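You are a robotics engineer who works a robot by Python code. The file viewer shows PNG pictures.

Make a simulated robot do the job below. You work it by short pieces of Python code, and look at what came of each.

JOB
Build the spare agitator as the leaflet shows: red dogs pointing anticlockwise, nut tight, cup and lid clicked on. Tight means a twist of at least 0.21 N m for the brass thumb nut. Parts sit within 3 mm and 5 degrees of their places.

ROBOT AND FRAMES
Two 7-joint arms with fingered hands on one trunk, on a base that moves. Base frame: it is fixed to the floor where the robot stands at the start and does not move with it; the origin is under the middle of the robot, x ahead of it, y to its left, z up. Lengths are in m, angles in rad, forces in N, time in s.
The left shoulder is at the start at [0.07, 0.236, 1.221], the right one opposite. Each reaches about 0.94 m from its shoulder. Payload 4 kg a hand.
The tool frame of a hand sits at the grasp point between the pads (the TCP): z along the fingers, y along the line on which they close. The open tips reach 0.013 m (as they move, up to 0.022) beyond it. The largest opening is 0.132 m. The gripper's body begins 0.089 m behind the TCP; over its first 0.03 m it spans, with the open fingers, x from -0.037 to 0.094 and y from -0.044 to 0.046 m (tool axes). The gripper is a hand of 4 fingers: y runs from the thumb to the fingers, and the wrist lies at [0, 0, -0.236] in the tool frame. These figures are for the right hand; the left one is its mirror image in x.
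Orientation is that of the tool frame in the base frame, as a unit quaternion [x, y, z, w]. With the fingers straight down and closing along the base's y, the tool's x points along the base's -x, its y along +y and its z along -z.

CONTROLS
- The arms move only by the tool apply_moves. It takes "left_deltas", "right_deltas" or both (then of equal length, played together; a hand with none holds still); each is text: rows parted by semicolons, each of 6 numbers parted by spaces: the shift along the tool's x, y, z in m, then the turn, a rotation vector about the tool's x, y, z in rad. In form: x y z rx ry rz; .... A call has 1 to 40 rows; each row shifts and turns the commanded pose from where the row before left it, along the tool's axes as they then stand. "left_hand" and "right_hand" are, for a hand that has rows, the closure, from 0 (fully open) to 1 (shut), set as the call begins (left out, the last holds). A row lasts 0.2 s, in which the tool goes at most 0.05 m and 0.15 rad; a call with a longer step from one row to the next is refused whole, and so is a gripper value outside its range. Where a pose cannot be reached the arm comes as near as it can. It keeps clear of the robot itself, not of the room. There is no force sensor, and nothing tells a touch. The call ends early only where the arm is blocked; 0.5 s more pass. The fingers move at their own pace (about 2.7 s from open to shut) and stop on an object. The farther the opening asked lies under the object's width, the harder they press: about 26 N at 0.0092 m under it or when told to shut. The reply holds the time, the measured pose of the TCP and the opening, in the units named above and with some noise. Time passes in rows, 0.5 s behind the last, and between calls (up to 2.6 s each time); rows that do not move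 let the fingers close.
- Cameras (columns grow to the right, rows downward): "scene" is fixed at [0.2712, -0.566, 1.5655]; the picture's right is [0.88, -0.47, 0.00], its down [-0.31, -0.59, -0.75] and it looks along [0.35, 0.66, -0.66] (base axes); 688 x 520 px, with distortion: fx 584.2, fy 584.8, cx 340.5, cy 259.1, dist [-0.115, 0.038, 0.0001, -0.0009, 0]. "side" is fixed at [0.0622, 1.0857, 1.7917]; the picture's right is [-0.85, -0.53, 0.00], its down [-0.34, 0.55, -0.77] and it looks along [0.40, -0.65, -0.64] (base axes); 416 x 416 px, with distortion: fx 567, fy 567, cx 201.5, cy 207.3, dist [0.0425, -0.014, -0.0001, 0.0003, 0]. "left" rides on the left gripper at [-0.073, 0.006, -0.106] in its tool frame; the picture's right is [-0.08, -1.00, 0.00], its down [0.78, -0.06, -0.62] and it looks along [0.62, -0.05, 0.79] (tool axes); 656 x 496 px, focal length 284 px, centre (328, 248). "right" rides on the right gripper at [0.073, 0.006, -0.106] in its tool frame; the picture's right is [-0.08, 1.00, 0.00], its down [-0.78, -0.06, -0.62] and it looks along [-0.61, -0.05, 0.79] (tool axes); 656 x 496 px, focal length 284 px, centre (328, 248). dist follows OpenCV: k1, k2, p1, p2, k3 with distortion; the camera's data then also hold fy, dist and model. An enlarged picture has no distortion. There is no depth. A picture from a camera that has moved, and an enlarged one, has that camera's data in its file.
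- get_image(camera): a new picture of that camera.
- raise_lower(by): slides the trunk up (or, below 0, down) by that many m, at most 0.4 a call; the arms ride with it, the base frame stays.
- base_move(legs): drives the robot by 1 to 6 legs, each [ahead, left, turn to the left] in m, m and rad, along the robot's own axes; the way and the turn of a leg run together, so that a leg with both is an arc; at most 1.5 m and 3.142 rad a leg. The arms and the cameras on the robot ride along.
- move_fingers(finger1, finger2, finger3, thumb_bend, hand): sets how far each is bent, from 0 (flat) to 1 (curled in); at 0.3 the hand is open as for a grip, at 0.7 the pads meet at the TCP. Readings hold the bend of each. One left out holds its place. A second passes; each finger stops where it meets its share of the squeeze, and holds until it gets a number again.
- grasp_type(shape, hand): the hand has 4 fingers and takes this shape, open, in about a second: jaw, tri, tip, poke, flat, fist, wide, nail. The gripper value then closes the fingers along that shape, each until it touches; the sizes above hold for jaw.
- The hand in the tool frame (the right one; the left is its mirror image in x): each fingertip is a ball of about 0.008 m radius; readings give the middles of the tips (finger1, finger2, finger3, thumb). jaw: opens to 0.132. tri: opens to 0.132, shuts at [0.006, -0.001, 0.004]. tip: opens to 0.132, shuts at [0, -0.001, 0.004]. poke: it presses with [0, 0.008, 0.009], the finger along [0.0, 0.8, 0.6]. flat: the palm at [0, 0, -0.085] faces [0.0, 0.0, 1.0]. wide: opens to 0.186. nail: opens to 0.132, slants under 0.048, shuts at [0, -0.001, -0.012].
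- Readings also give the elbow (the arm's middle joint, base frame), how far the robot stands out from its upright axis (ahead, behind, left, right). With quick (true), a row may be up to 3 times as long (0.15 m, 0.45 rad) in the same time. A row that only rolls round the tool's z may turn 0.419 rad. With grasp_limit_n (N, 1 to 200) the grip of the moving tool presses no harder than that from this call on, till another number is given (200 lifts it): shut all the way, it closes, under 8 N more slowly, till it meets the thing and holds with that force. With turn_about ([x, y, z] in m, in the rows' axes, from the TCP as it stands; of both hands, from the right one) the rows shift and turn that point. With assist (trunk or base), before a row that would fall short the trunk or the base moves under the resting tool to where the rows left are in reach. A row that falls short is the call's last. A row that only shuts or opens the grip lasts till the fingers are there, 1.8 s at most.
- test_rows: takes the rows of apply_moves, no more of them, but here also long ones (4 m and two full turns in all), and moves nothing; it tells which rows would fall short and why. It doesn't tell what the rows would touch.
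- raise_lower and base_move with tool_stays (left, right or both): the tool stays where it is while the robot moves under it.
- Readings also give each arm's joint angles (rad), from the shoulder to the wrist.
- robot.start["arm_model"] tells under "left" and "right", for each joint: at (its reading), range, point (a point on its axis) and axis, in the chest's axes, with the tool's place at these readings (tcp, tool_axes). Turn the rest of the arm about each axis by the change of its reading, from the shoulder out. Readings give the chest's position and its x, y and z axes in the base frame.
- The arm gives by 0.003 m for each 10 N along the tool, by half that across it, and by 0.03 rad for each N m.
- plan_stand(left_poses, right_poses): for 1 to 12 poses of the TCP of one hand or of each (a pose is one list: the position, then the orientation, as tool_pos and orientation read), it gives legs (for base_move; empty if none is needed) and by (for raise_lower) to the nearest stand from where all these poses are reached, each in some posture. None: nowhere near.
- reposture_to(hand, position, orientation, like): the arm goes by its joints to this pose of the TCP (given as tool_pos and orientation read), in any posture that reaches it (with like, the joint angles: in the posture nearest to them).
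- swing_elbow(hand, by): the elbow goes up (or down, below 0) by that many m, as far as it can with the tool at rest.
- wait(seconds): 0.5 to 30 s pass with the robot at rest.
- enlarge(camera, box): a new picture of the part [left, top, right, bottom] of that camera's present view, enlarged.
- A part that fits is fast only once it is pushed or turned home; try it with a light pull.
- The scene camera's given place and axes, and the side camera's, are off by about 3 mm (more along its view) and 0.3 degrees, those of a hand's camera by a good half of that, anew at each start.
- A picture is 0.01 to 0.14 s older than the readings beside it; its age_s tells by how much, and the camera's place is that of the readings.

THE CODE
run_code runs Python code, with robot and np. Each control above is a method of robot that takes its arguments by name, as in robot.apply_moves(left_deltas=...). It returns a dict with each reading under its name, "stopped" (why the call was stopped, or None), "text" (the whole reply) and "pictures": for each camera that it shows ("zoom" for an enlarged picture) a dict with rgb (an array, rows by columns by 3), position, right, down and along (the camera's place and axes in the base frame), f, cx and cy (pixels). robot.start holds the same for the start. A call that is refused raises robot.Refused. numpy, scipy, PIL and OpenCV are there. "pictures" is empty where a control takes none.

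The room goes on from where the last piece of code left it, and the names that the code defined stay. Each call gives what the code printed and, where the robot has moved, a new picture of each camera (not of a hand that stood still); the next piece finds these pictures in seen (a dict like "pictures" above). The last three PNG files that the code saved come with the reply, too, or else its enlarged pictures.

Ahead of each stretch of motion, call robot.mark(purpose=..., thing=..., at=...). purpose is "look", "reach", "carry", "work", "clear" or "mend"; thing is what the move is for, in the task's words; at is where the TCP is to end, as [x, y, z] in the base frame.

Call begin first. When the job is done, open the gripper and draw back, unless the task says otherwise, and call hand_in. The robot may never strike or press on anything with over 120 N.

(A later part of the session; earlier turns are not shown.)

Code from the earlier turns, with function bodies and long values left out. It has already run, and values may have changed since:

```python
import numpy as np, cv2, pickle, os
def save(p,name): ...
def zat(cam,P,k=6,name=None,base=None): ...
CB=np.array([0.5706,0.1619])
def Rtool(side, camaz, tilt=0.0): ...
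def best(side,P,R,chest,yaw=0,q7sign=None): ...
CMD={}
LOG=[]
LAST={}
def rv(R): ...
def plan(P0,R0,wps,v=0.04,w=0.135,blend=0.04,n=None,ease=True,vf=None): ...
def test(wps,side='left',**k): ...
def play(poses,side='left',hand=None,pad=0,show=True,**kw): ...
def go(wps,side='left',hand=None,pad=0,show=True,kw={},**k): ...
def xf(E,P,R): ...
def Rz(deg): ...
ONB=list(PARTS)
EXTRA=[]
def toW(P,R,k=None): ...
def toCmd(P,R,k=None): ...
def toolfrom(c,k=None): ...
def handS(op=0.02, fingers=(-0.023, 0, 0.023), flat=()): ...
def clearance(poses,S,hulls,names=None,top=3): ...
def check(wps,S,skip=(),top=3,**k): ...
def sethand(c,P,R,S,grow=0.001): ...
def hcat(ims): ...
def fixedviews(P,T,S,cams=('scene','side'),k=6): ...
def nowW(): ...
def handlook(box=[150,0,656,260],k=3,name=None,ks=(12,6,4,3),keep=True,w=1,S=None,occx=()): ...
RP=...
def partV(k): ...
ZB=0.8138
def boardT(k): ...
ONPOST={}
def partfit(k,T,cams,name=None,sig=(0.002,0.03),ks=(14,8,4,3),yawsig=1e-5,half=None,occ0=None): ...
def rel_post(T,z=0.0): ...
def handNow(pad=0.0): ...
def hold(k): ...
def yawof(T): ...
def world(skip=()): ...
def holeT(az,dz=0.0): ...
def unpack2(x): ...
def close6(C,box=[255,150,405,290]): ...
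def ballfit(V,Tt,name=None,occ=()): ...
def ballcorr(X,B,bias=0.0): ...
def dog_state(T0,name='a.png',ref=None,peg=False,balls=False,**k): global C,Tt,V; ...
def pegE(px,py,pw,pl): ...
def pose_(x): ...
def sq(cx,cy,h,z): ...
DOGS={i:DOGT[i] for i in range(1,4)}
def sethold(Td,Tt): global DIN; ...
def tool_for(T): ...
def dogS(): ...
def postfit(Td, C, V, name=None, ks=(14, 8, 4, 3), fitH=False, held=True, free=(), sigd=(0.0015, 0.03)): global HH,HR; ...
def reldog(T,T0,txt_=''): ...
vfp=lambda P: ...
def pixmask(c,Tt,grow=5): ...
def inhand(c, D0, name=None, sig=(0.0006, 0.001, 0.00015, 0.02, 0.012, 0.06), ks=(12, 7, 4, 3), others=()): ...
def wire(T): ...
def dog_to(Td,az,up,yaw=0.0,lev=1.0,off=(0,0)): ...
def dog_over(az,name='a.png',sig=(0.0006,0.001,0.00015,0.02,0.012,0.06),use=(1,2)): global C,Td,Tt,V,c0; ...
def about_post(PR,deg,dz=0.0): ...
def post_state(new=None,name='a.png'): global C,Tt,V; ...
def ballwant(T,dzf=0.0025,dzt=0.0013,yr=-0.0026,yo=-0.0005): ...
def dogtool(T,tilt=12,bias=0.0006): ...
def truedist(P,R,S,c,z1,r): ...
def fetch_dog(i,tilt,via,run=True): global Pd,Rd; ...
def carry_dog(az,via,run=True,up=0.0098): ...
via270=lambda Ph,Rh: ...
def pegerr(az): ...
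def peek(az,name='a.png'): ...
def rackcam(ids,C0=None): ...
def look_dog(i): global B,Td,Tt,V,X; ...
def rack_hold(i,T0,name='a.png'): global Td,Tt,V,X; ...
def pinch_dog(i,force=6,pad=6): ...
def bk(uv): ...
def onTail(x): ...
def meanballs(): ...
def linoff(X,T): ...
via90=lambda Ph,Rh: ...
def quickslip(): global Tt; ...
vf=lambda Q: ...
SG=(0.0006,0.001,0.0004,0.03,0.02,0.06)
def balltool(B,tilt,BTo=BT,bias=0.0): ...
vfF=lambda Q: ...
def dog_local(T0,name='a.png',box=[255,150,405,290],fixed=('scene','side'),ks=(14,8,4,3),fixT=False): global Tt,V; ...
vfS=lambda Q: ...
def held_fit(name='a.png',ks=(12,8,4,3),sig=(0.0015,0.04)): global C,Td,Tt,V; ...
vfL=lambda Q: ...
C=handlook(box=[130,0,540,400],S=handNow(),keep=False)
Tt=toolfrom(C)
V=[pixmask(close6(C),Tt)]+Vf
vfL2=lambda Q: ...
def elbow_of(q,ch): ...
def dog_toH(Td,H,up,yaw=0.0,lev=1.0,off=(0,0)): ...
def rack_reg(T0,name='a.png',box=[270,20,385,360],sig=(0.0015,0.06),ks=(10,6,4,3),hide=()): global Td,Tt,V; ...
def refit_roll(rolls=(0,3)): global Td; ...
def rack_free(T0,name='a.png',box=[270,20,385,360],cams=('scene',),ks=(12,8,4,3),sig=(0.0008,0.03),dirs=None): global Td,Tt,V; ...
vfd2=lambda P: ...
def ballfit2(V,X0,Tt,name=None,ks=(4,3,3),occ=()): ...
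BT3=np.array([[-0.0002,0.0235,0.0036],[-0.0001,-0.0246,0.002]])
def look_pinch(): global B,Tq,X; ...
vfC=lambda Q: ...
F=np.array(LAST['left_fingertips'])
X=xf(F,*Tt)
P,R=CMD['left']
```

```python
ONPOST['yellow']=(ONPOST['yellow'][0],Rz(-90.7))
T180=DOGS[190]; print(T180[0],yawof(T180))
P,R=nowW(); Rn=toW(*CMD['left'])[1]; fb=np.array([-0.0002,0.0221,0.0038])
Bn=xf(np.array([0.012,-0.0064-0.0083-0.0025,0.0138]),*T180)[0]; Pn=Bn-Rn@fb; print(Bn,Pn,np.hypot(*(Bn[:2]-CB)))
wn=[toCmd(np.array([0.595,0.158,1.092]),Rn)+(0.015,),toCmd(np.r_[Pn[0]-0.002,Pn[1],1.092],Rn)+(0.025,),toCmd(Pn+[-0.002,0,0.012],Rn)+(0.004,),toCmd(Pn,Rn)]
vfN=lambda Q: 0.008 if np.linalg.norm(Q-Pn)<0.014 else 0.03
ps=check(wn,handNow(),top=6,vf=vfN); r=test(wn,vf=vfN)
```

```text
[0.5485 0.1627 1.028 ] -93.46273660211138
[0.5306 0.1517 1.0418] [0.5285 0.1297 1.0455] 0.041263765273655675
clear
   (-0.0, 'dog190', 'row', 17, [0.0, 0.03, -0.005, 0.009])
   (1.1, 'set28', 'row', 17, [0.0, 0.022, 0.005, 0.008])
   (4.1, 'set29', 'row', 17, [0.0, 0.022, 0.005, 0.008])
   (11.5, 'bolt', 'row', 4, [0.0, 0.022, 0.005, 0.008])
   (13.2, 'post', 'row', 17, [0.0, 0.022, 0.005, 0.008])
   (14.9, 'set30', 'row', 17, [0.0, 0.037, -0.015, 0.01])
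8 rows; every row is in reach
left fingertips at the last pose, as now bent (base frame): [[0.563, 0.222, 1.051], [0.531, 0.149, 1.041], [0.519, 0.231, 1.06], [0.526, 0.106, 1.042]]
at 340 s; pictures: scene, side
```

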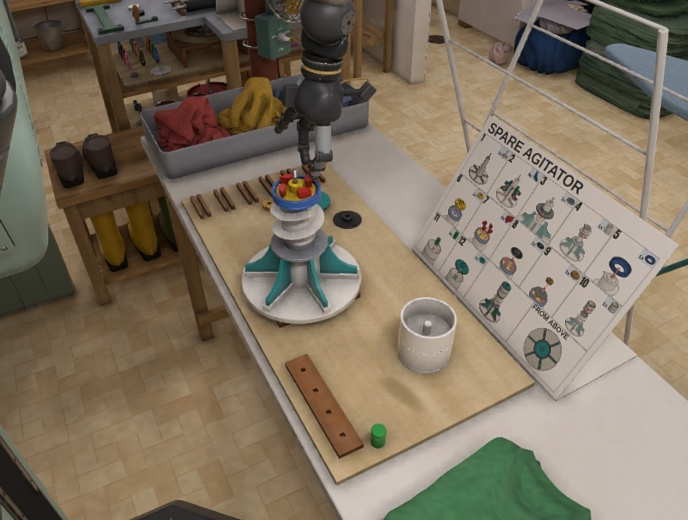

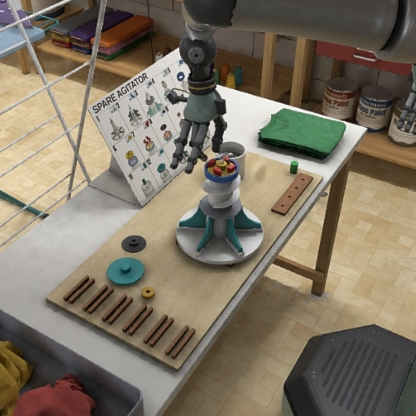

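```python
Pn=Pn+[0,0.001,0.001]
wn=[toCmd(np.array([0.595,0.158,1.094]),Rn)+(0.015,),toCmd(np.r_[Pn[0]-0.003,Pn[1],1.094],Rn)+(0.025,),toCmd(Pn+[-0.002,0,0.012],Rn)+(0.004,),toCmd(Pn,Rn)]
vfN=lambda Q: 0.007 if np.linalg.norm(Q-Pn)<0.014 else 0.026
robot.mark(purpose='reach',thing='red dog (square it in its hole)',at=Pn.tolist())
go(wn,vf=vfN); print(LAST['left_fingertips'])
def nudge_look(name='a.png'):
    global X
    post_state(None,name)
    cams=postfit.cams; Tt2=toolfrom(cams[0]); F=np.array(LAST['left_fingertips'])[[1,3]]; X0=xf(np.c_[BT3[:,0],F[:,1]+0.0011,BT3[:,2]],*Tt2)
    X=ballfit2(cams[:1],X0,Tt2); t=DOGS[190]; b=(X[0]-t[0])@t[1]; yo=np.interp(b[0],[0.004,0.0155],[-0.0072,-0.0061])
    print('ball in dog frame',(b*1000).round(1),'gap mm',round((np.hypot(b[1]-yo,max(b[2]-0.0126,0))-0.0082)*1000,2))
    print('abs yaws',{k-10:round((yawof(DOGS[k])-(k-10+90-0.15)+180)%360-180,1) for k in DOGS})
nudge_look()
```

```text
t 342.3 stopped None pos [0.5297 0.129  1.047 ] err mm [ 1.  -1.5  1.4] mrad [ 7.  5. -4.] grip 0.0249 q [ 1.74  0.6  -2.1   1.98 -1.18  0.09 -1.92] chest [0.1131, -0.0512, 1.4486]
[[-0.0221, 0.0986, -0.0071], [-0.0005, 0.0193, 0.005], [0.0224, 0.1028, -0.0135], [0.0008, -0.0216, 0.0027]]
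edge fit: [(655, 0.55)]
pnp corr [ 0.4056  0.3799 -1.5225] [-0.4419  1.5776  1.7373] sd [0.09 0.07 0.07 0.48 0.54 0.71]
tool in W [0.5295 0.1297 1.0462] off cmd mm [ 1.1 -1.  -0.3] mrad [ 4.5  5.1 -1.2]
edge fit: [(190, 0.33), (174, 0.47), (96, 0.57)]
ring [ 0.74 -0.34]
carrier [ 0.34 -0.05] yaw -90.68 cam offs [-0.1  0.2  0.3 -0.4 -1.5  1.3  0.1 -0.3 -0.4  0.1  0.2 -0.2]
  dog at 180 [-0.63 -0.28  0.  ] yaw in hole -2.8
  dog at 270 [-0.4   0.26  0.  ] yaw in hole 2.8
  dog at 90 [ 0.21 -0.31  0.  ] yaw in hole 2.5
  dog at 0 [0.63 0.13 0.  ] yaw in hole -1.3
edge fit: [(22, 0.48)]
balls [[0.5315 0.1504 1.0429]
 [0.5271 0.1093 1.0442]] tool frame [[ -0.2  20.7   3.6]
 [ -0.1 -20.6   2. ]]
ball in dog frame [ 13.4 -15.9  14.9] gap mm 1.71
abs yaws {180: np.float64(-3.4), 270: np.float64(2.3), 90: np.float64(2.0), 0: np.float64(-1.8)}
at 342 s; pictures: scene, left, side, a.png
```

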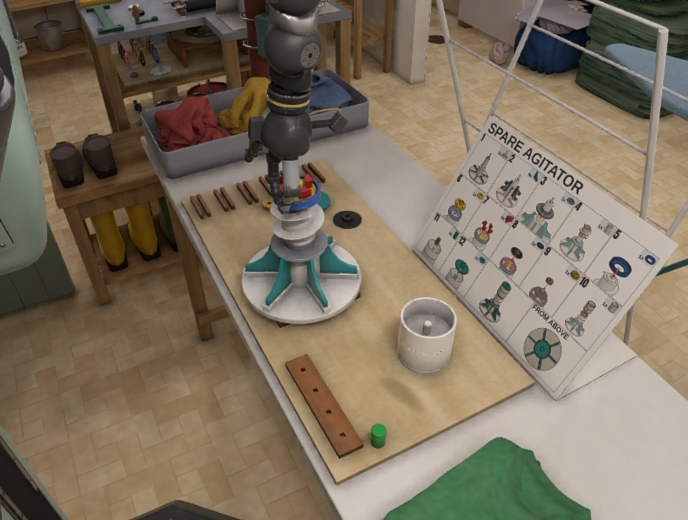

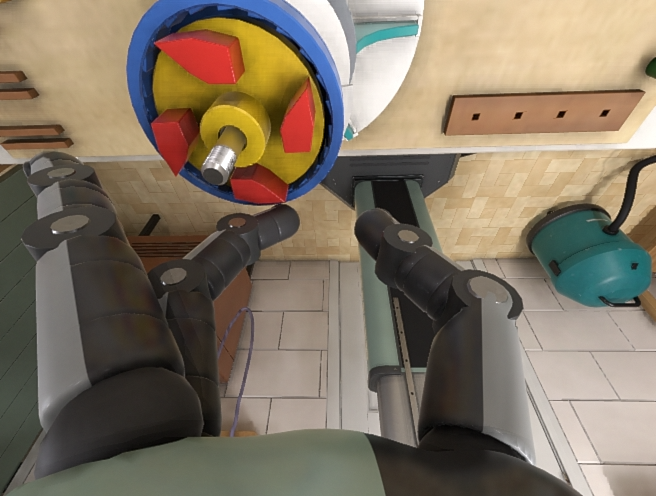

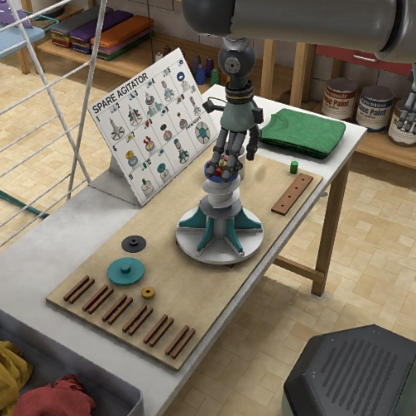

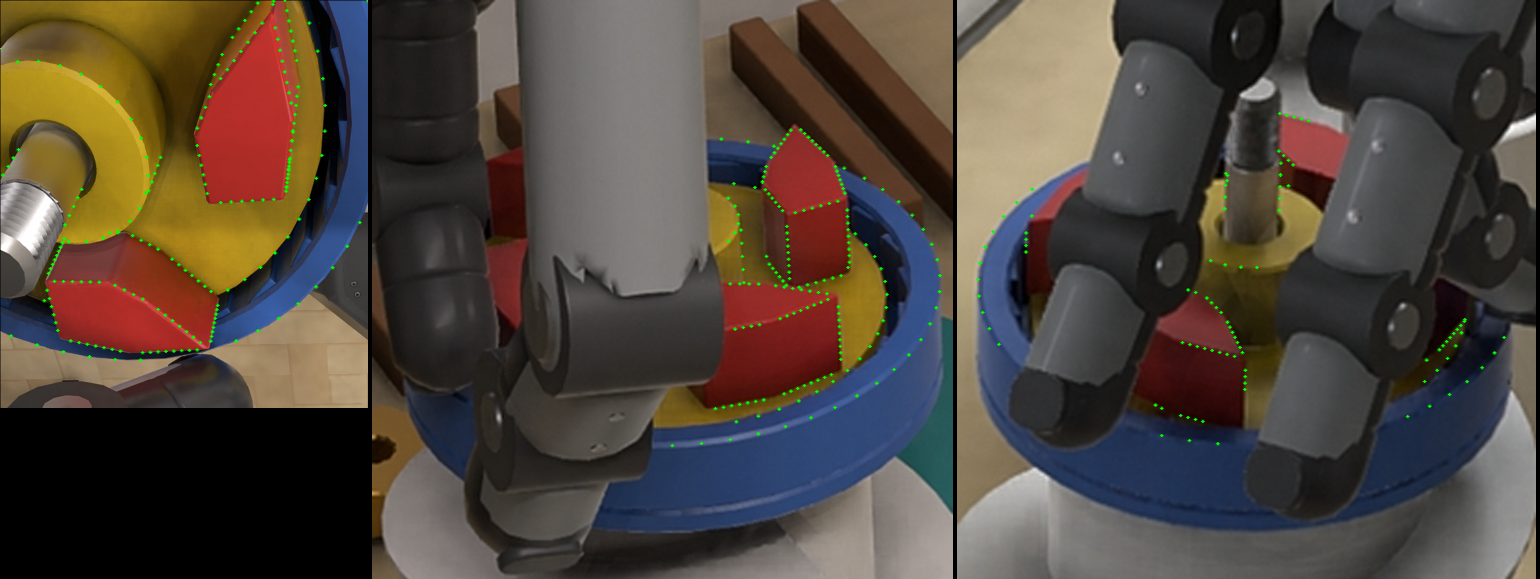

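```python
def nudge_look(name='a.png'):
    global X,C,Tt,V
    C=handlook(box=[130,0,540,330],S=handNow(),keep=False); Tt=toolfrom(C)
    V=[close6(C,[120,0,355,235])]+fixedviews(np.r_[CB,1.04],Tt,handNow())
    postfit(holeT(0),C,V,name,held=False,ks=(18,10,4,3))
    cams=postfit.cams; Tt2=toolfrom(cams[0]); F=np.array(LAST['left_fingertips'])[[1,3]]; X=xf(np.c_[BT3[:,0],F[:,1]+0.0013,BT3[:,2]],*Tt2)
    t=DOGS[190]; b=(X[0]-t[0])@t[1]; yo=np.interp(b[0],[0.004,0.0155],[-0.0072,-0.0061])
    print('ball in dog frame',(b*1000).round(1),'gap mm',round((np.hypot(b[1]-yo,max(b[2]-0.0126,0))-0.0082)*1000,2))
    print('abs yaws',{k-10:float(round((yawof(DOGS[k])-(k-10+90-0.15)+180)%360-180,1)) for k in DOGS})
nudge_look()
P,R=CMD['left']; robot.mark(purpose='work',thing='red dog (square it in its hole)',at=(P+[0.0027,0.0005,0]).tolist())
play([(P+[0.0007,0.0003,0],R),(P+[0.0014,0.0006,0],R),(P+[0.0019,0.0007,0],R)],pad=1); nudge_look()
```

```text
edge fit: [(693, 0.68)]
pnp corr [ 0.5847  0.2257 -1.1073] [0.1008 1.7911 1.157 ] sd [0.09 0.07 0.07 0.48 0.53 0.7 ]
tool in W [0.5297 0.1297 1.0467] off cmd mm [ 1.2 -1.1  0.2] mrad [ 5.   5.3 -1.8]
edge fit: [(434, 0.6), (174, 0.42), (96, 0.42)]
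ring [ 0.8  -0.46]
carrier [0.23 0.05] yaw -90.69 cam offs [-0.1 -0.2 -0.1  1.3 -1.2  0.3  0.1 -0.4 -0.4  0.   0.2 -0.2]
  dog at 180 [-0.48 -0.04  0.  ] yaw in hole -2.7
  dog at 270 [-0.14  0.03  0.  ] yaw in hole 2.9
  dog at 90 [ 0.27 -0.36  0.  ] yaw in hole 2.8
  dog at 0 [ 0.43 -0.02  0.  ] yaw in hole -0.5
ball in dog frame [ 13.5 -15.9  15.1] gap mm 1.71
abs yaws {180: -3.2, 270: 2.3, 90: 2.3, 0: -1.0}
t 343.2 stopped None pos [0.5331 0.13   1.0463] err mm [ 2.5 -1.2  0.7] mrad [ 7.  7. -0.] grip 0.0249 q [ 1.74  0.6  -2.1   1.97 -1.18  0.1  -1.93] chest [0.1133, -0.0512, 1.4486]
edge fit: [(683, 0.51)]
pnp corr [-1.0139 -0.4163 -0.7088] [0.3589 1.3916 0.0248] sd [0.08 0.07 0.07 0.46 0.49 0.64]
tool in W [0.5312 0.1301 1.0465] off cmd mm [ 0.9 -1.4 -0. ] mrad [ 5.6  6.3 -0.1]
edge fit: [(430, 0.59), (164, 0.43), (91, 0.37)]
ring [ 0.77 -0.44]
carrier [0.24 0.05] yaw -90.69 cam offs [-0.2 -0.1 -0.1  1.5 -1.9  0.2  0.1 -0.4 -0.5 -0.   0.2 -0.2]
  dog at 180 [-0.44 -0.02  0.  ] yaw in hole -2.8
  dog at 270 [-0.15 -0.01  0.  ] yaw in hole 3.1
  dog at 90 [ 0.3  -0.36  0.  ] yaw in hole 2.9
  dog at 0 [ 0.43 -0.01  0.  ] yaw in hole -0.4
ball in dog frame [ 12.9 -14.4  14.9] gap mm 0.2
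abs yaws {180: -3.3, 270: 2.6, 90: 2.4, 0: -1.0}
at 343 s; pictures: scene, side, a.png
```

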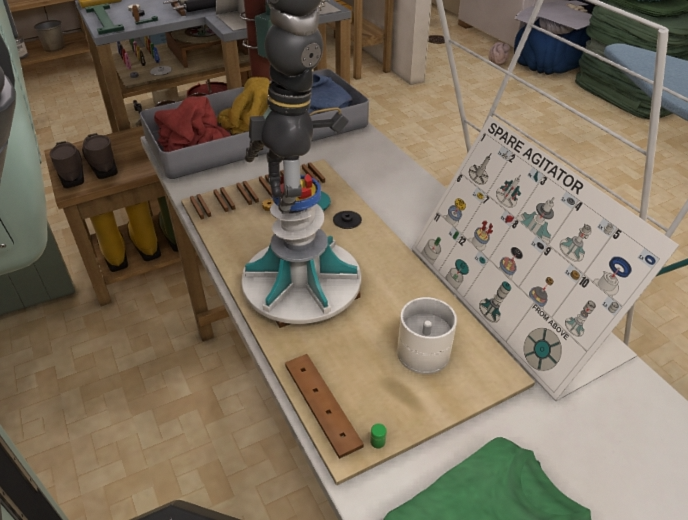

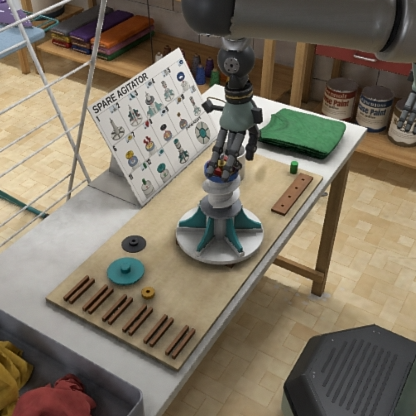

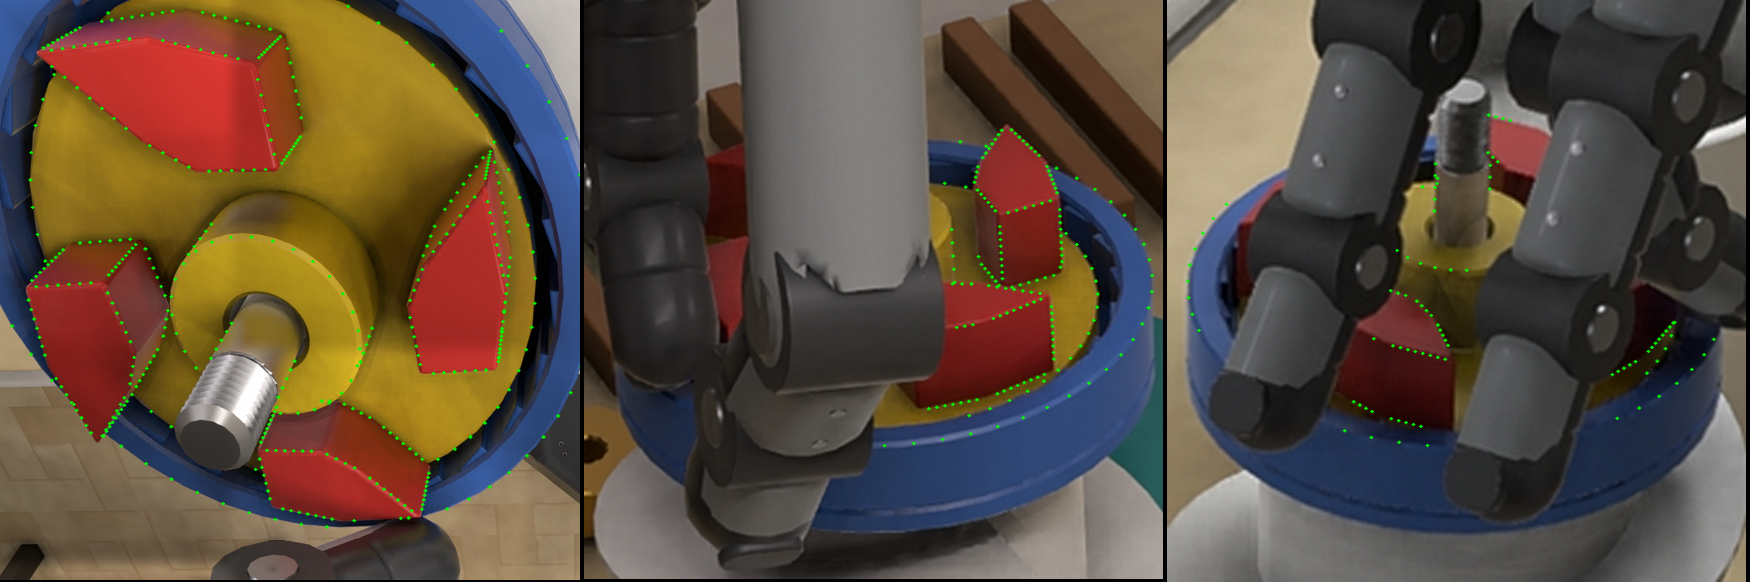

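```python
P,R=CMD['left']; play([(P+[0.0005,0.0001,0],R),(P+[0.001,0.0002,0],R)],pad=1); nudge_look()
```

```text
t 343.9 stopped None pos [0.5323 0.1299 1.047 ] err mm [ 0.7 -1.5  1.4] mrad [ 5.  5. -2.] grip 0.0249 q [ 1.74  0.6  -2.1   1.97 -1.18  0.1  -1.93] chest [0.1133, -0.0512, 1.4486]
edge fit: [(680, 0.54)]
pnp corr [ 0.2654 -0.1531 -0.8372] [2.0464 2.2794 1.0782] sd [0.08 0.07 0.07 0.46 0.49 0.65]
tool in W [0.532  0.1304 1.047 ] off cmd mm [ 0.6 -1.3  0.5] mrad [ 5.7  5.8 -0.3]
edge fit: [(430, 0.6), (160, 0.43), (91, 0.36)]
ring [ 0.78 -0.44]
carrier [0.24 0.05] yaw -90.64 cam offs [-0.1 -0.1 -0.1  1.6 -1.8  0.2  0.1 -0.4 -0.4 -0.   0.2 -0.2]
  dog at 180 [-0.51  0.13  0.  ] yaw in hole -2.1
  dog at 270 [-0.17 -0.01  0.  ] yaw in hole 3.1
  dog at 90 [ 0.3  -0.35  0.  ] yaw in hole 2.8
  dog at 0 [ 0.43 -0.01  0.  ] yaw in hole -0.4
ball in dog frame [ 12.5 -14.   15.4] gap mm -0.11
abs yaws {180: -2.6, 270: 2.6, 90: 2.3, 0: -0.9}
at 344 s; pictures: scene, side, a.png
```

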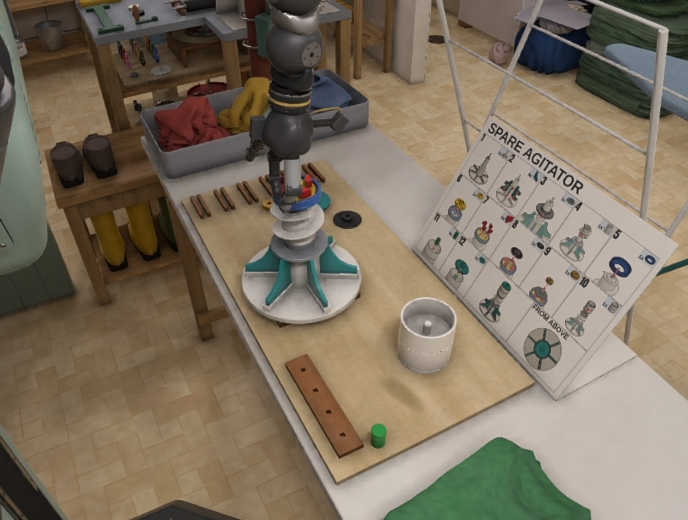

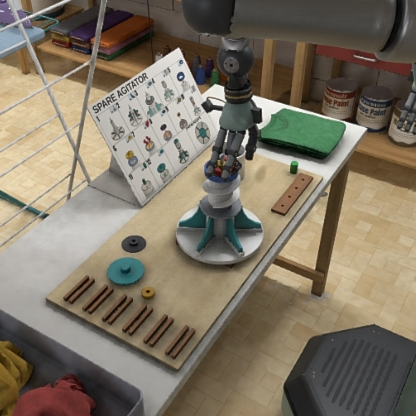

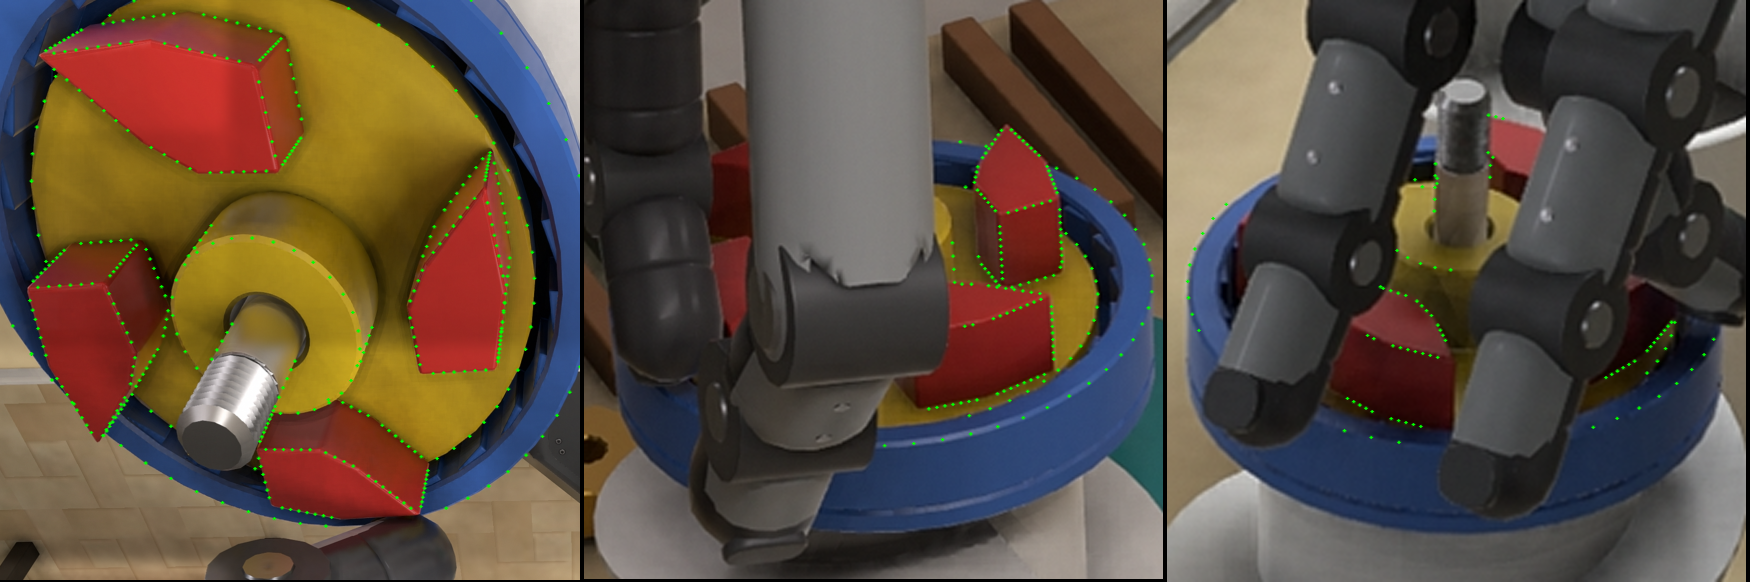

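```python
P,R=CMD['left']; play([(P+[0.00045,0.0001,0],R),(P+[0.0009,0.0002,0],R)],pad=1); nudge_look()
```

```text
t 344.9 stopped None pos [0.5328 0.129  1.046 ] err mm [ 0.3 -2.6  0.4] mrad [ 5.  5. -0.] grip 0.0249 q [ 1.74  0.6  -2.1   1.96 -1.18  0.1  -1.93] chest [0.1132, -0.0512, 1.4486]
edge fit: [(681, 0.58)]
pnp corr [ 0.7662  0.1564 -0.0317] [ 1.9056  2.1761 -0.0737] sd [0.08 0.07 0.07 0.46 0.51 0.65]
tool in W [0.5331 0.1301 1.047 ] off cmd mm [ 0.8 -1.7  0.5] mrad [ 5.6  5.7 -0.1]
edge fit: [(430, 0.66), (155, 0.44), (92, 0.42)]
ring [ 0.8  -0.45]
carrier [0.26 0.05] yaw -90.38 cam offs [-0.2 -0.2 -0.1  1.5 -2.2 -0.   0.1 -0.4 -0.4 -0.1  0.2 -0.2]
  dog at 180 [-0.49  0.16  0.  ] yaw in hole 2.7
  dog at 270 [-0.28 -0.02  0.  ] yaw in hole 2.9
  dog at 90 [ 0.18 -0.34  0.  ] yaw in hole 2.5
  dog at 0 [ 0.32 -0.    0.  ] yaw in hole -0.7
ball in dog frame [ 11.4 -14.   15.4] gap mm -0.2
abs yaws {180: 2.5, 270: 2.6, 90: 2.3, 0: -1.0}
at 345 s; pictures: scene, side, a.png
```

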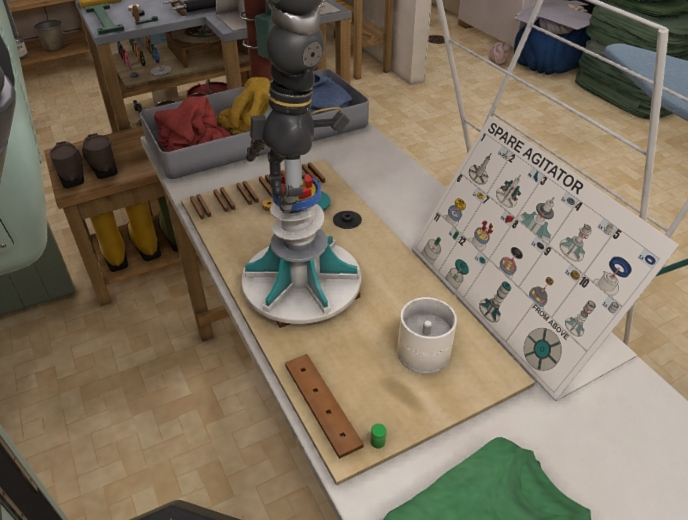

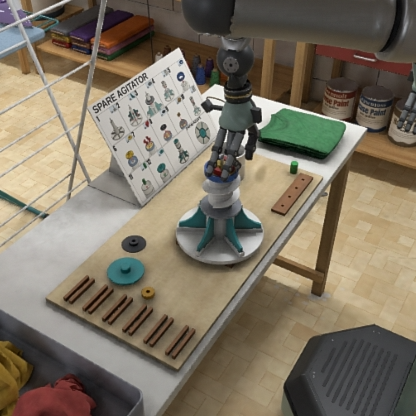

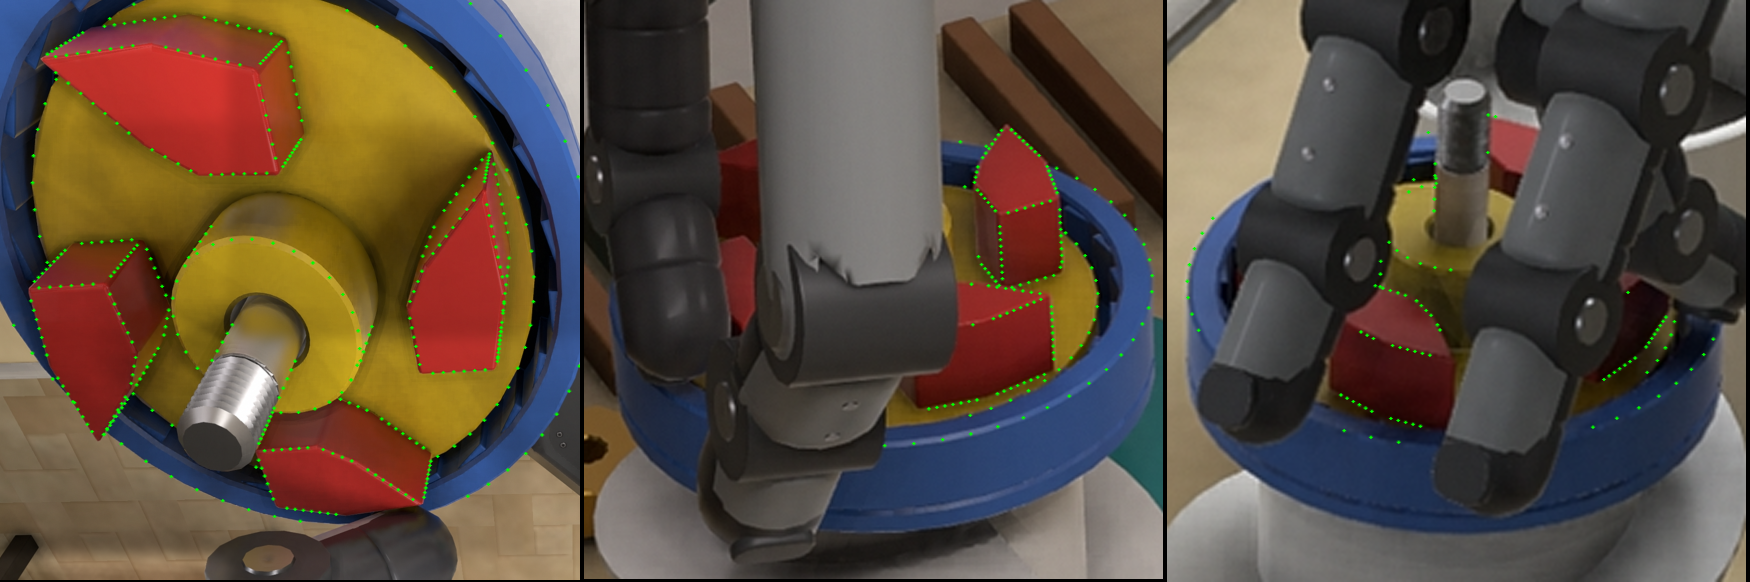

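```python
ONPOST['yellow']=(ONPOST['yellow'][0],Rz(-90.6))
print(RP['black'],RP['nut'],RP['lid'],RP['green'],RP['cup'],ONB,len(EXTRA),sep='\n')
ch=np.array(LAST['chest position'])
for az in range(0,300,30):
    R=Rtool('left',az,0); Pw=np.r_[RP['black']['c'],ZB+0.017]; Pn=np.r_[RP['nut']['c'],ZB+0.015]
    S=handS(0.036,fingers=(0,),flat=(-0.023,0.023)); S2=handNow().copy()
    print(az,round(best('left',Pw,R,ch)[1],2),round(best('left',np.r_[CB,1.06],R,ch)[1],2),round(best('left',np.r_[CB,1.11],R,ch)[1],2),round(best('left',Pn,R,ch)[1],2),[c[:2] for c in clearance([(Pw,R)],S,*world(('black','table')),2)],[c[:2] for c in clearance([(Pn,R)],S,*world(('nut','table')),2)])
z=zat('scene',np.r_[RP['black']['c'],ZB],k=6); z2=zat('side',np.r_[0.68,0.36,ZB],k=3); save(hcat([np.asarray(z['rgb']),np.asarray(z2['rgb'])]),'a.png')
```

```text
{'c': (np.float64(0.7389467889368251), np.float64(0.2965106322195621)), 'rings': [(0.0024, 0.0309), (0.0118, 0.012), (0.0117, 0.0046)], 'cyl': [(0, 0.0025, 0.031), (0.0025, 0.012, 0.012)], 'hole': 0}
{'c': (np.float64(0.610587767297739), np.float64(0.41431429693256017)), 'rings': [(0.0137, 0.0147), (0.0136, 0.0044), (0.0004, 0.0147)], 'cyl': [(0, 0.014, 0.0148)], 'hole': 0}
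{'c': (np.float64(0.6963837674528995), np.float64(0.38418993233262666)), 'rings': [(0.0094, 0.0428), (0.0236, 0.0102)], 'cyl': [(0.005, 0.0095, 0.0432), (0.0095, 0.024, 0.011)], 'hole': 0}
{'c': (np.float64(0.5275322690017347), np.float64(-0.18883282284669153)), 'rings': [(0.0323, 0.0108), (0.0007, 0.0108)], 'cyl': [(0, 0.0325, 0.011)], 'hole': 0}
{'c': (0.6792, -0.0809), 'rings': [(0.0877, 0.0436), (0.0876, 0.0403), (0.0744, 0.005), (0.0008, 0.0436)], 'cyl': [(0, 0.088, 0.0437)], 'hole': 0.0403}
['black', 'nut', 'lid', 'cup', 'green']
31
0 0.59 0.38 0.32 0.62 [(12.0, 'lid'), (37.8, 'rail4')] [(3.6, 'rail2'), (8.2, 'rail3')]
30 0.59 0.3 0.3 0.63 [(9.4, 'lid'), (40.1, 'rail4')] [(-2.2, 'rail2'), (9.9, 'rail1')]
60 0.52 0.37 0.3 0.61 [(13.7, 'lid'), (44.9, 'nut')] [(4.0, 'rail2'), (6.3, 'lid')]
90 0.45 0.31 0.31 0.63 [(11.5, 'disc'), (27.4, 'groove30')] [(6.7, 'lid'), (9.9, 'rail1')]
120 0.58 0.36 0.29 0.61 [(-4.8, 'groove30'), (-0.1, 'set3')] [(4.5, 'rail3'), (17.3, 'lid')]
150 0.59 0.32 0.32 0.63 [(-2.5, 'groove30'), (0.3, 'disc')] [(-3.8, 'rail3'), (16.9, 'rail2')]
180 0.59 0.34 0.28 0.61 [(13.9, 'lid'), (28.4, 'groove30')] [(2.7, 'rail2'), (7.4, 'rail3')]
210 0.59 0.33 0.33 0.64 [(11.0, 'lid'), (47.6, 'leaflet')] [(-3.8, 'rail2'), (11.7, 'lid')]
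240 0.59 0.33 0.27 0.62 [(17.3, 'lid'), (66.2, 'groove30')] [(4.5, 'rail2'), (5.4, 'lid')]
270 0.59 0.2 0.15 0.64 [(32.2, 'lid'), (48.2, 'groove30')] [(5.5, 'lid'), (9.9, 'rail4')]
at 345 s; pictures: a.png
```

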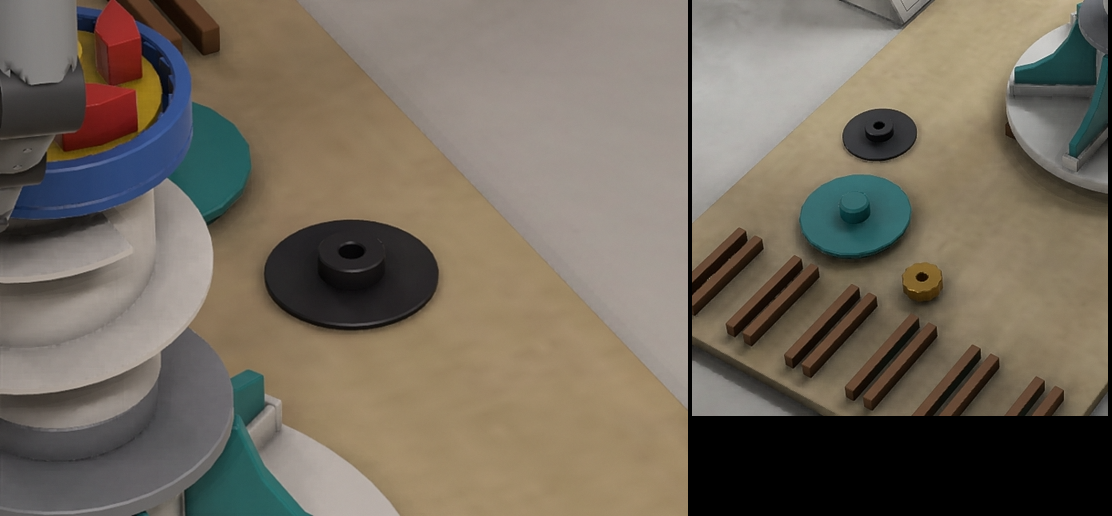

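```python
P,R=toW(*CMD['left']); Rw=Rtool('left',84,0); cw=np.array(RP['black']['c'])
Pw=np.r_[cw,0.8295]+Rw[:,1]*0.0006
ww=[toCmd(P+[-0.003,0,0.003],R)+(0.002,),toCmd(P+[-0.002,0.002,0.055],R)+(0.025,),toCmd(np.array([0.69,0.25,1.11]),Rtool('left',45,2))+(0.07,),toCmd(Pw+[0,0,0.10],Rw)+(0.05,),toCmd(Pw+[0,0,0.003],Rw)]
vfW=lambda Q: 0.006 if np.linalg.norm(Q-P)<0.006 else (0.013 if Q[2]<0.855 else (0.025 if np.linalg.norm(Q-P)<0.04 else 0.045))
S=handS(0.036,fingers=(0,),flat=(-0.023,0.023)); ps=check(ww,S,top=6,vf=vfW,skip=('black',)); r=test(ww,vf=vfW)
fine=[toW(*p) for p in plan(*CMD['left'],ww,v=0.005,ease=False)]; print('mid',clearance([p for p in fine if np.linalg.norm(p[0]-P)>0.03 and p[0][2]>0.86],S,*world(),5))
```

```text
clear
   (1.7, 'dog190', 'row', 0, [0.0, 0.025, 0.005, 0.008])
   (5.7, 'table', 'row', 64, [0.0, -0.027, 0.004, 0.01])
   (9.1, 'set28', 'row', 0, [0.0, 0.025, 0.005, 0.008])
   (12.1, 'set29', 'row', 0, [0.0, 0.025, 0.005, 0.008])
   (15.4, 'set30', 'row', 0, [0.0, 0.036, -0.01, 0.01])
   (17.4, 'dog100', 'row', 0, [0.0, 0.039, -0.015, 0.01])
20 rows; every row is in reach
left fingertips at the last pose, as now bent (base frame): [[0.643, 0.33, 0.841], [0.718, 0.299, 0.828], [0.634, 0.284, 0.846], [0.76, 0.295, 0.83]]
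mid [(19.6, 'bolt', 'row', 5, [0.0, 0.025, 0.005, 0.008]), (24.8, 'set30', 'row', 0, [0.0, 0.025, 0.005, 0.008]), (25.2, 'dog190', 'row', 0, [0.0, -0.027, 0.004, 0.01]), (25.7, 'dog280', 'row', 0, [0.0, 0.025, 0.005, 0.008]), (30.2, 'dog100', 'row', 0, [0.0, 0.029, 0.0, 0.009])]
at 345 s; pictures: scene, side
```

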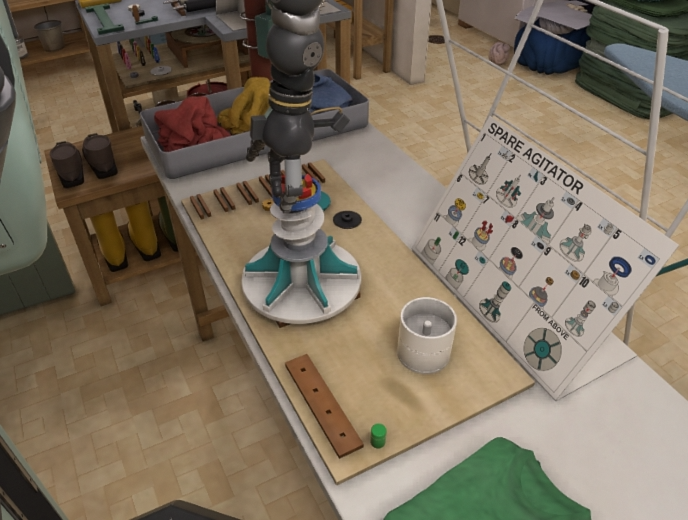

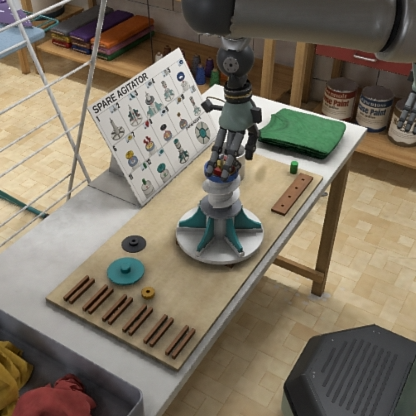

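```python
Pc,Rc=CMD['left']; robot.mark(purpose='clear',thing='red dog',at=(Pc+[-0.003,0,0.014]).tolist())
play([(Pc+[-0.0015,0,0.0005],Rc),(Pc+[-0.003,0,0.004],Rc),(Pc+[-0.003,0,0.014],Rc)])
robot.mark(purpose='reach',thing='black washer',at=Pw.tolist())
go(ww[1:],vf=vfW,hand=0.727,kw=dict(grasp_limit_n=200)); print(LAST['left_fingertips'])
C=handlook(box=[130,0,540,330],S=handNow(),keep=True); Tt=toolfrom(C)
Vf=fixedviews(np.r_[cw,ZB+0.006],Tt,handNow()); c6=pixmask(close6(C,[230,130,430,290]),Tt); c6['mask']=None; sethand(c6,*Tt,handNow(),0.001)
ONB.remove('black'); Tw=partfit('black',boardT('black'),[c6]+Vf,'a.png',sig=(0.001,0.003),ks=(10,6,4,3)); ONB.append('black'); print(Tw[0],cw)
F=np.array(LAST['left_fingertips'])[[1,3]]; X0=xf(np.c_[BT3[:,0],F[:,1]+0.0011,BT3[:,2]],*Tt); X=ballfit2([c6]+Vf,X0,Tt,'b.png'); print('balls rel washer',((X-Tw[0])@Rw*1000).round(1))
```

```text
t 346.0 stopped None pos [0.5311 0.1296 1.0609] err mm [ 1.6 -2.   1.3] mrad [ 5.  5. -2.] grip 0.0249 q [ 1.76  0.61 -2.08  1.99 -1.2   0.12 -1.92] chest [0.113, -0.0513, 1.4486]
t 350.8 stopped None pos [0.7392 0.2973 0.8334] err mm [0.6 0.8 1.7] mrad [ 6.  1. -1.] grip 0.0362 q [ 1.15  0.26 -2.2   0.36 -0.86  0.45 -1.26] chest [0.1128, -0.0515, 1.4479]
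[[-0.0221, 0.0986, -0.0071], [-0.0003, 0.0257, 0.0053], [0.0224, 0.1028, -0.0135], [0.0006, -0.0288, 0.0042]]
edge fit: [(88, 0.36)]
pnp corr [-0.5577 -0.6663  0.4475] [ 0.7804 -0.5465  0.652 ] sd [0.29 0.18 0.22 1.56 2.07 0.8 ]
tool in W [0.7384 0.2966 0.8342] off cmd mm [0.  0.  1.7] mrad [ 4.8 -0.2 -0. ]
edge fit: [(110, 0.64), (93, 0.68), (86, 0.31)]
[0.7391 0.2963 0.8137] [0.7389 0.2965]
edge fit: [(32, 0.46), (23, 0.41), (32, 0.36)]
balls [[0.7119 0.2996 0.8304]
 [0.7657 0.2939 0.8319]] tool frame [[ -0.2  26.6   3.8]
 [ -0.1 -27.4   2.3]]
balls rel washer [[ -0.4  27.4 -16.8]
 [ -0.3 -26.7 -18.2]]
at 351 s; pictures: scene, left, side, a.png, b.png
```

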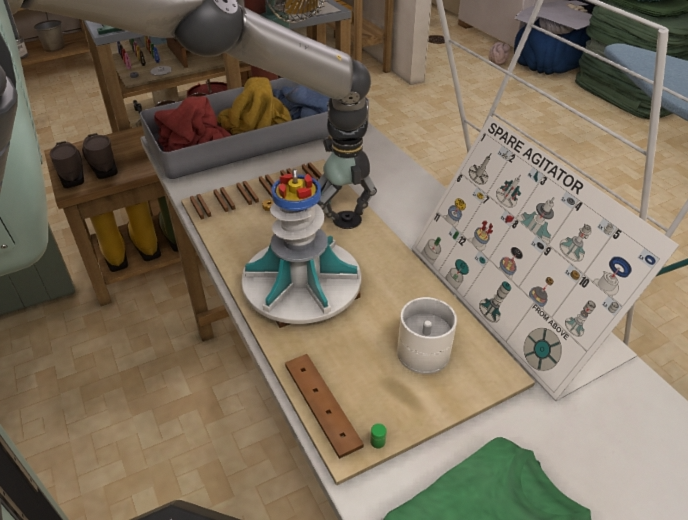

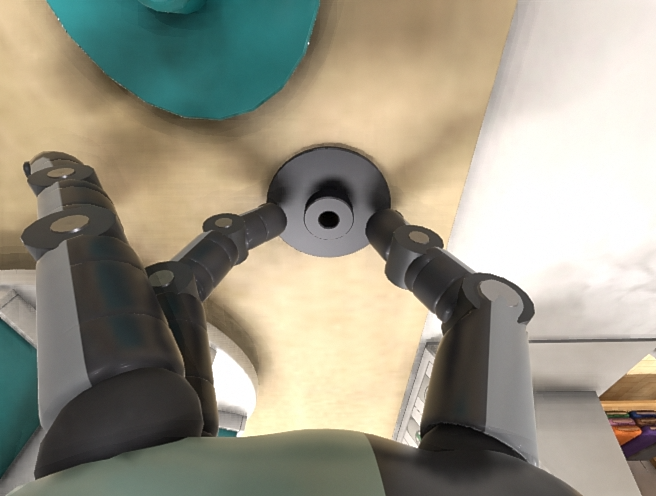

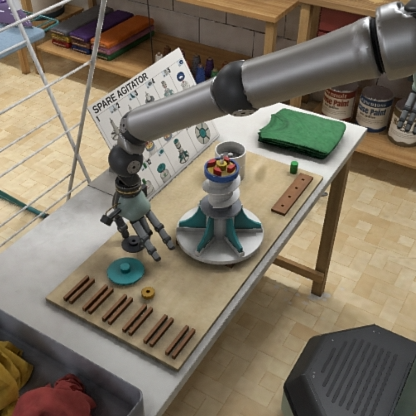

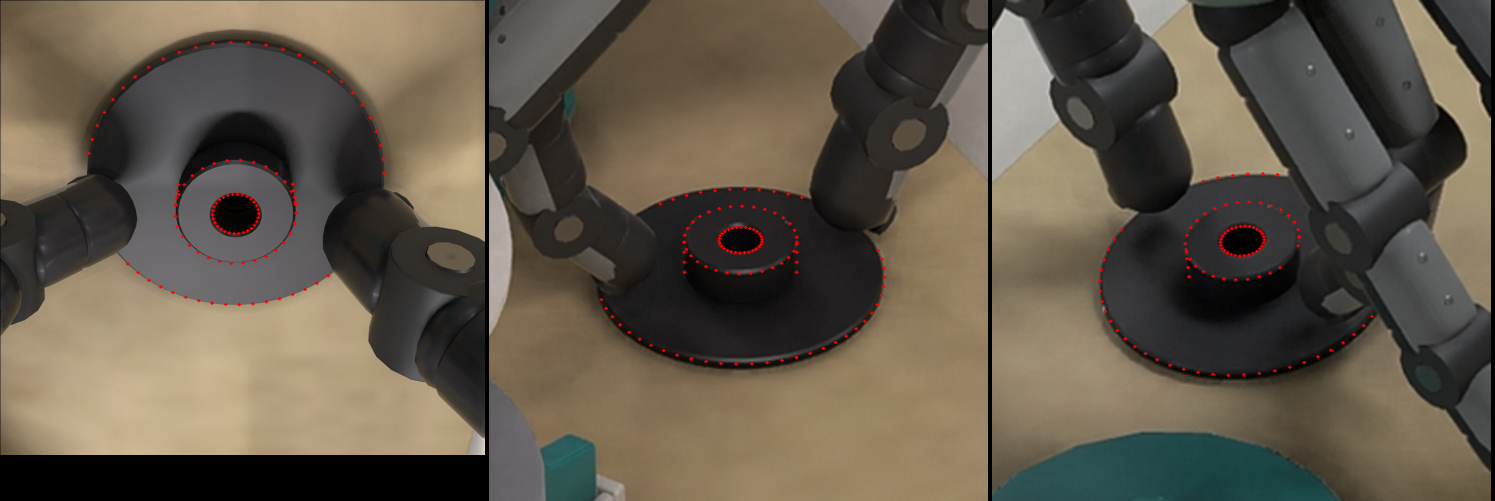

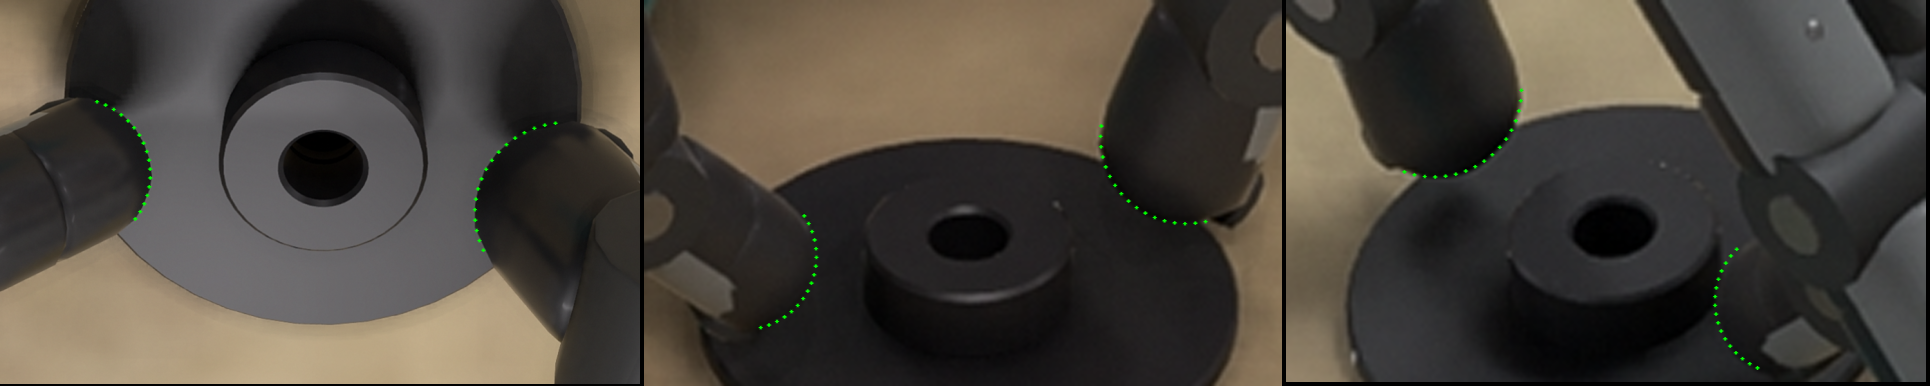

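```python
P,R=CMD['left']; d=Rw@np.array([0.0003,-0.0005,0.0045])
r=play([(P+0.5*d,R),(P+d,R)],hand=1.0,pad=6,grasp_limit_n=8); print(LAST['left_fingertips'])
Tt=(Tt[0]+d,Tt[1]); INH=(Tt[1].T@(Tw[0]-Tt[0]),Tt[1].T@Tw[1]); hold('black')
def part6(k,name='a.png',box=[230,130,430,290],sig=(0.001,0.03),ks=(12,7,4,3),cams=('scene','side'),pbox=[130,0,540,330],**kw):
    global C,Tt,V,Tw,INH
    Tn=nowW(); T0=(Tn[0]+Tn[1]@INH[0],Tn[1]@INH[1])
    C=handlook(box=pbox,S=handNow(),keep=False,occx=[xf(v*[1.05,1.05,1],*T0) for v in partV(k)]); Tt=toolfrom(C); T0=(Tt[0]+Tt[1]@INH[0],Tt[1]@INH[1])
    c6=close6(C,box); c6['mask']=None; V=[c6]+fixedviews(T0[0]+T0[1][:,2]*RP[k]['cyl'][-1][1]*0.45,Tt,handNow(),cams)
    Tw=partfit(k,T0,V,name,sig=sig,ks=ks,**kw); old=INH; INH=(Tt[1].T@(Tw[0]-Tt[0]),Tt[1].T@Tw[1])
    print('in hand',(INH[0]*1000).round(1),'slip mm',((INH[0]-old[0])*1000).round(2),'deg',np.degrees(rv(old[1].T@INH[1])).round(1)); rel_post(Tw); return Tw
part6('black')
F=np.array(LAST['left_fingertips'])[[1,3]]; X0=xf(np.c_[BT3[:,0],F[:,1]+0.0011,BT3[:,2]],*Tt); X=ballfit2(V,X0,Tt,'b.png'); print('balls rel washer',((X-Tw[0])@Rw*1000).round(1))
```

```text
t 352.9 stopped None pos [0.7395 0.2967 0.8288] err mm [0.5 0.5 1.6] mrad [ 9.  0. -1.] grip 0.0208 q [ 1.14  0.23 -2.25  0.32 -0.83  0.5  -1.24] chest [0.1126, -0.0517, 1.4479]
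[[-0.0228, 0.0826, 0.0023], [0.0001, 0.0165, 0.0056], [0.0233, 0.0844, 0.002], [-0.0003, -0.0204, 0.0029]]
edge fit: [(37, 0.6)]
pnp corr [-0.4129  0.2683  0.6715] [-0.515   0.6209  0.7451] sd [0.35 0.24 0.25 2.   2.41 1.19]
tool in W [0.7388 0.2969 0.83  ] off cmd mm [-0.1  0.6  2. ] mrad [5.5 0.9 0.1]
edge fit: [(77, 0.63), (82, 0.46), (74, 0.52)]
in hand [ 0.4 -0.4 16.4] slip mm [ 0.4  -0.15  0.3 ] deg [-0.4 -0.1 -0. ]
axis at its foot rel post mm [168.48 134.63] z 0.8136 lean deg (x,y) [-0.01  0.63] yaw 0.0 sd [0.04 0.06 0.09 2.75 4.13 0.01]
edge fit: [(27, 0.77), (18, 1.28), (27, 0.42)]
balls [[0.7214 0.2987 0.8265]
 [0.7581 0.295  0.8284]] tool frame [[ -0.   17.4   3.5]
 [ -0.2 -19.5   1.6]]
balls rel washer [[ -0.3  17.8 -12.9]
 [ -0.5 -19.1 -14.8]]
at 353 s; pictures: scene, left, side, a.png, b.png
```

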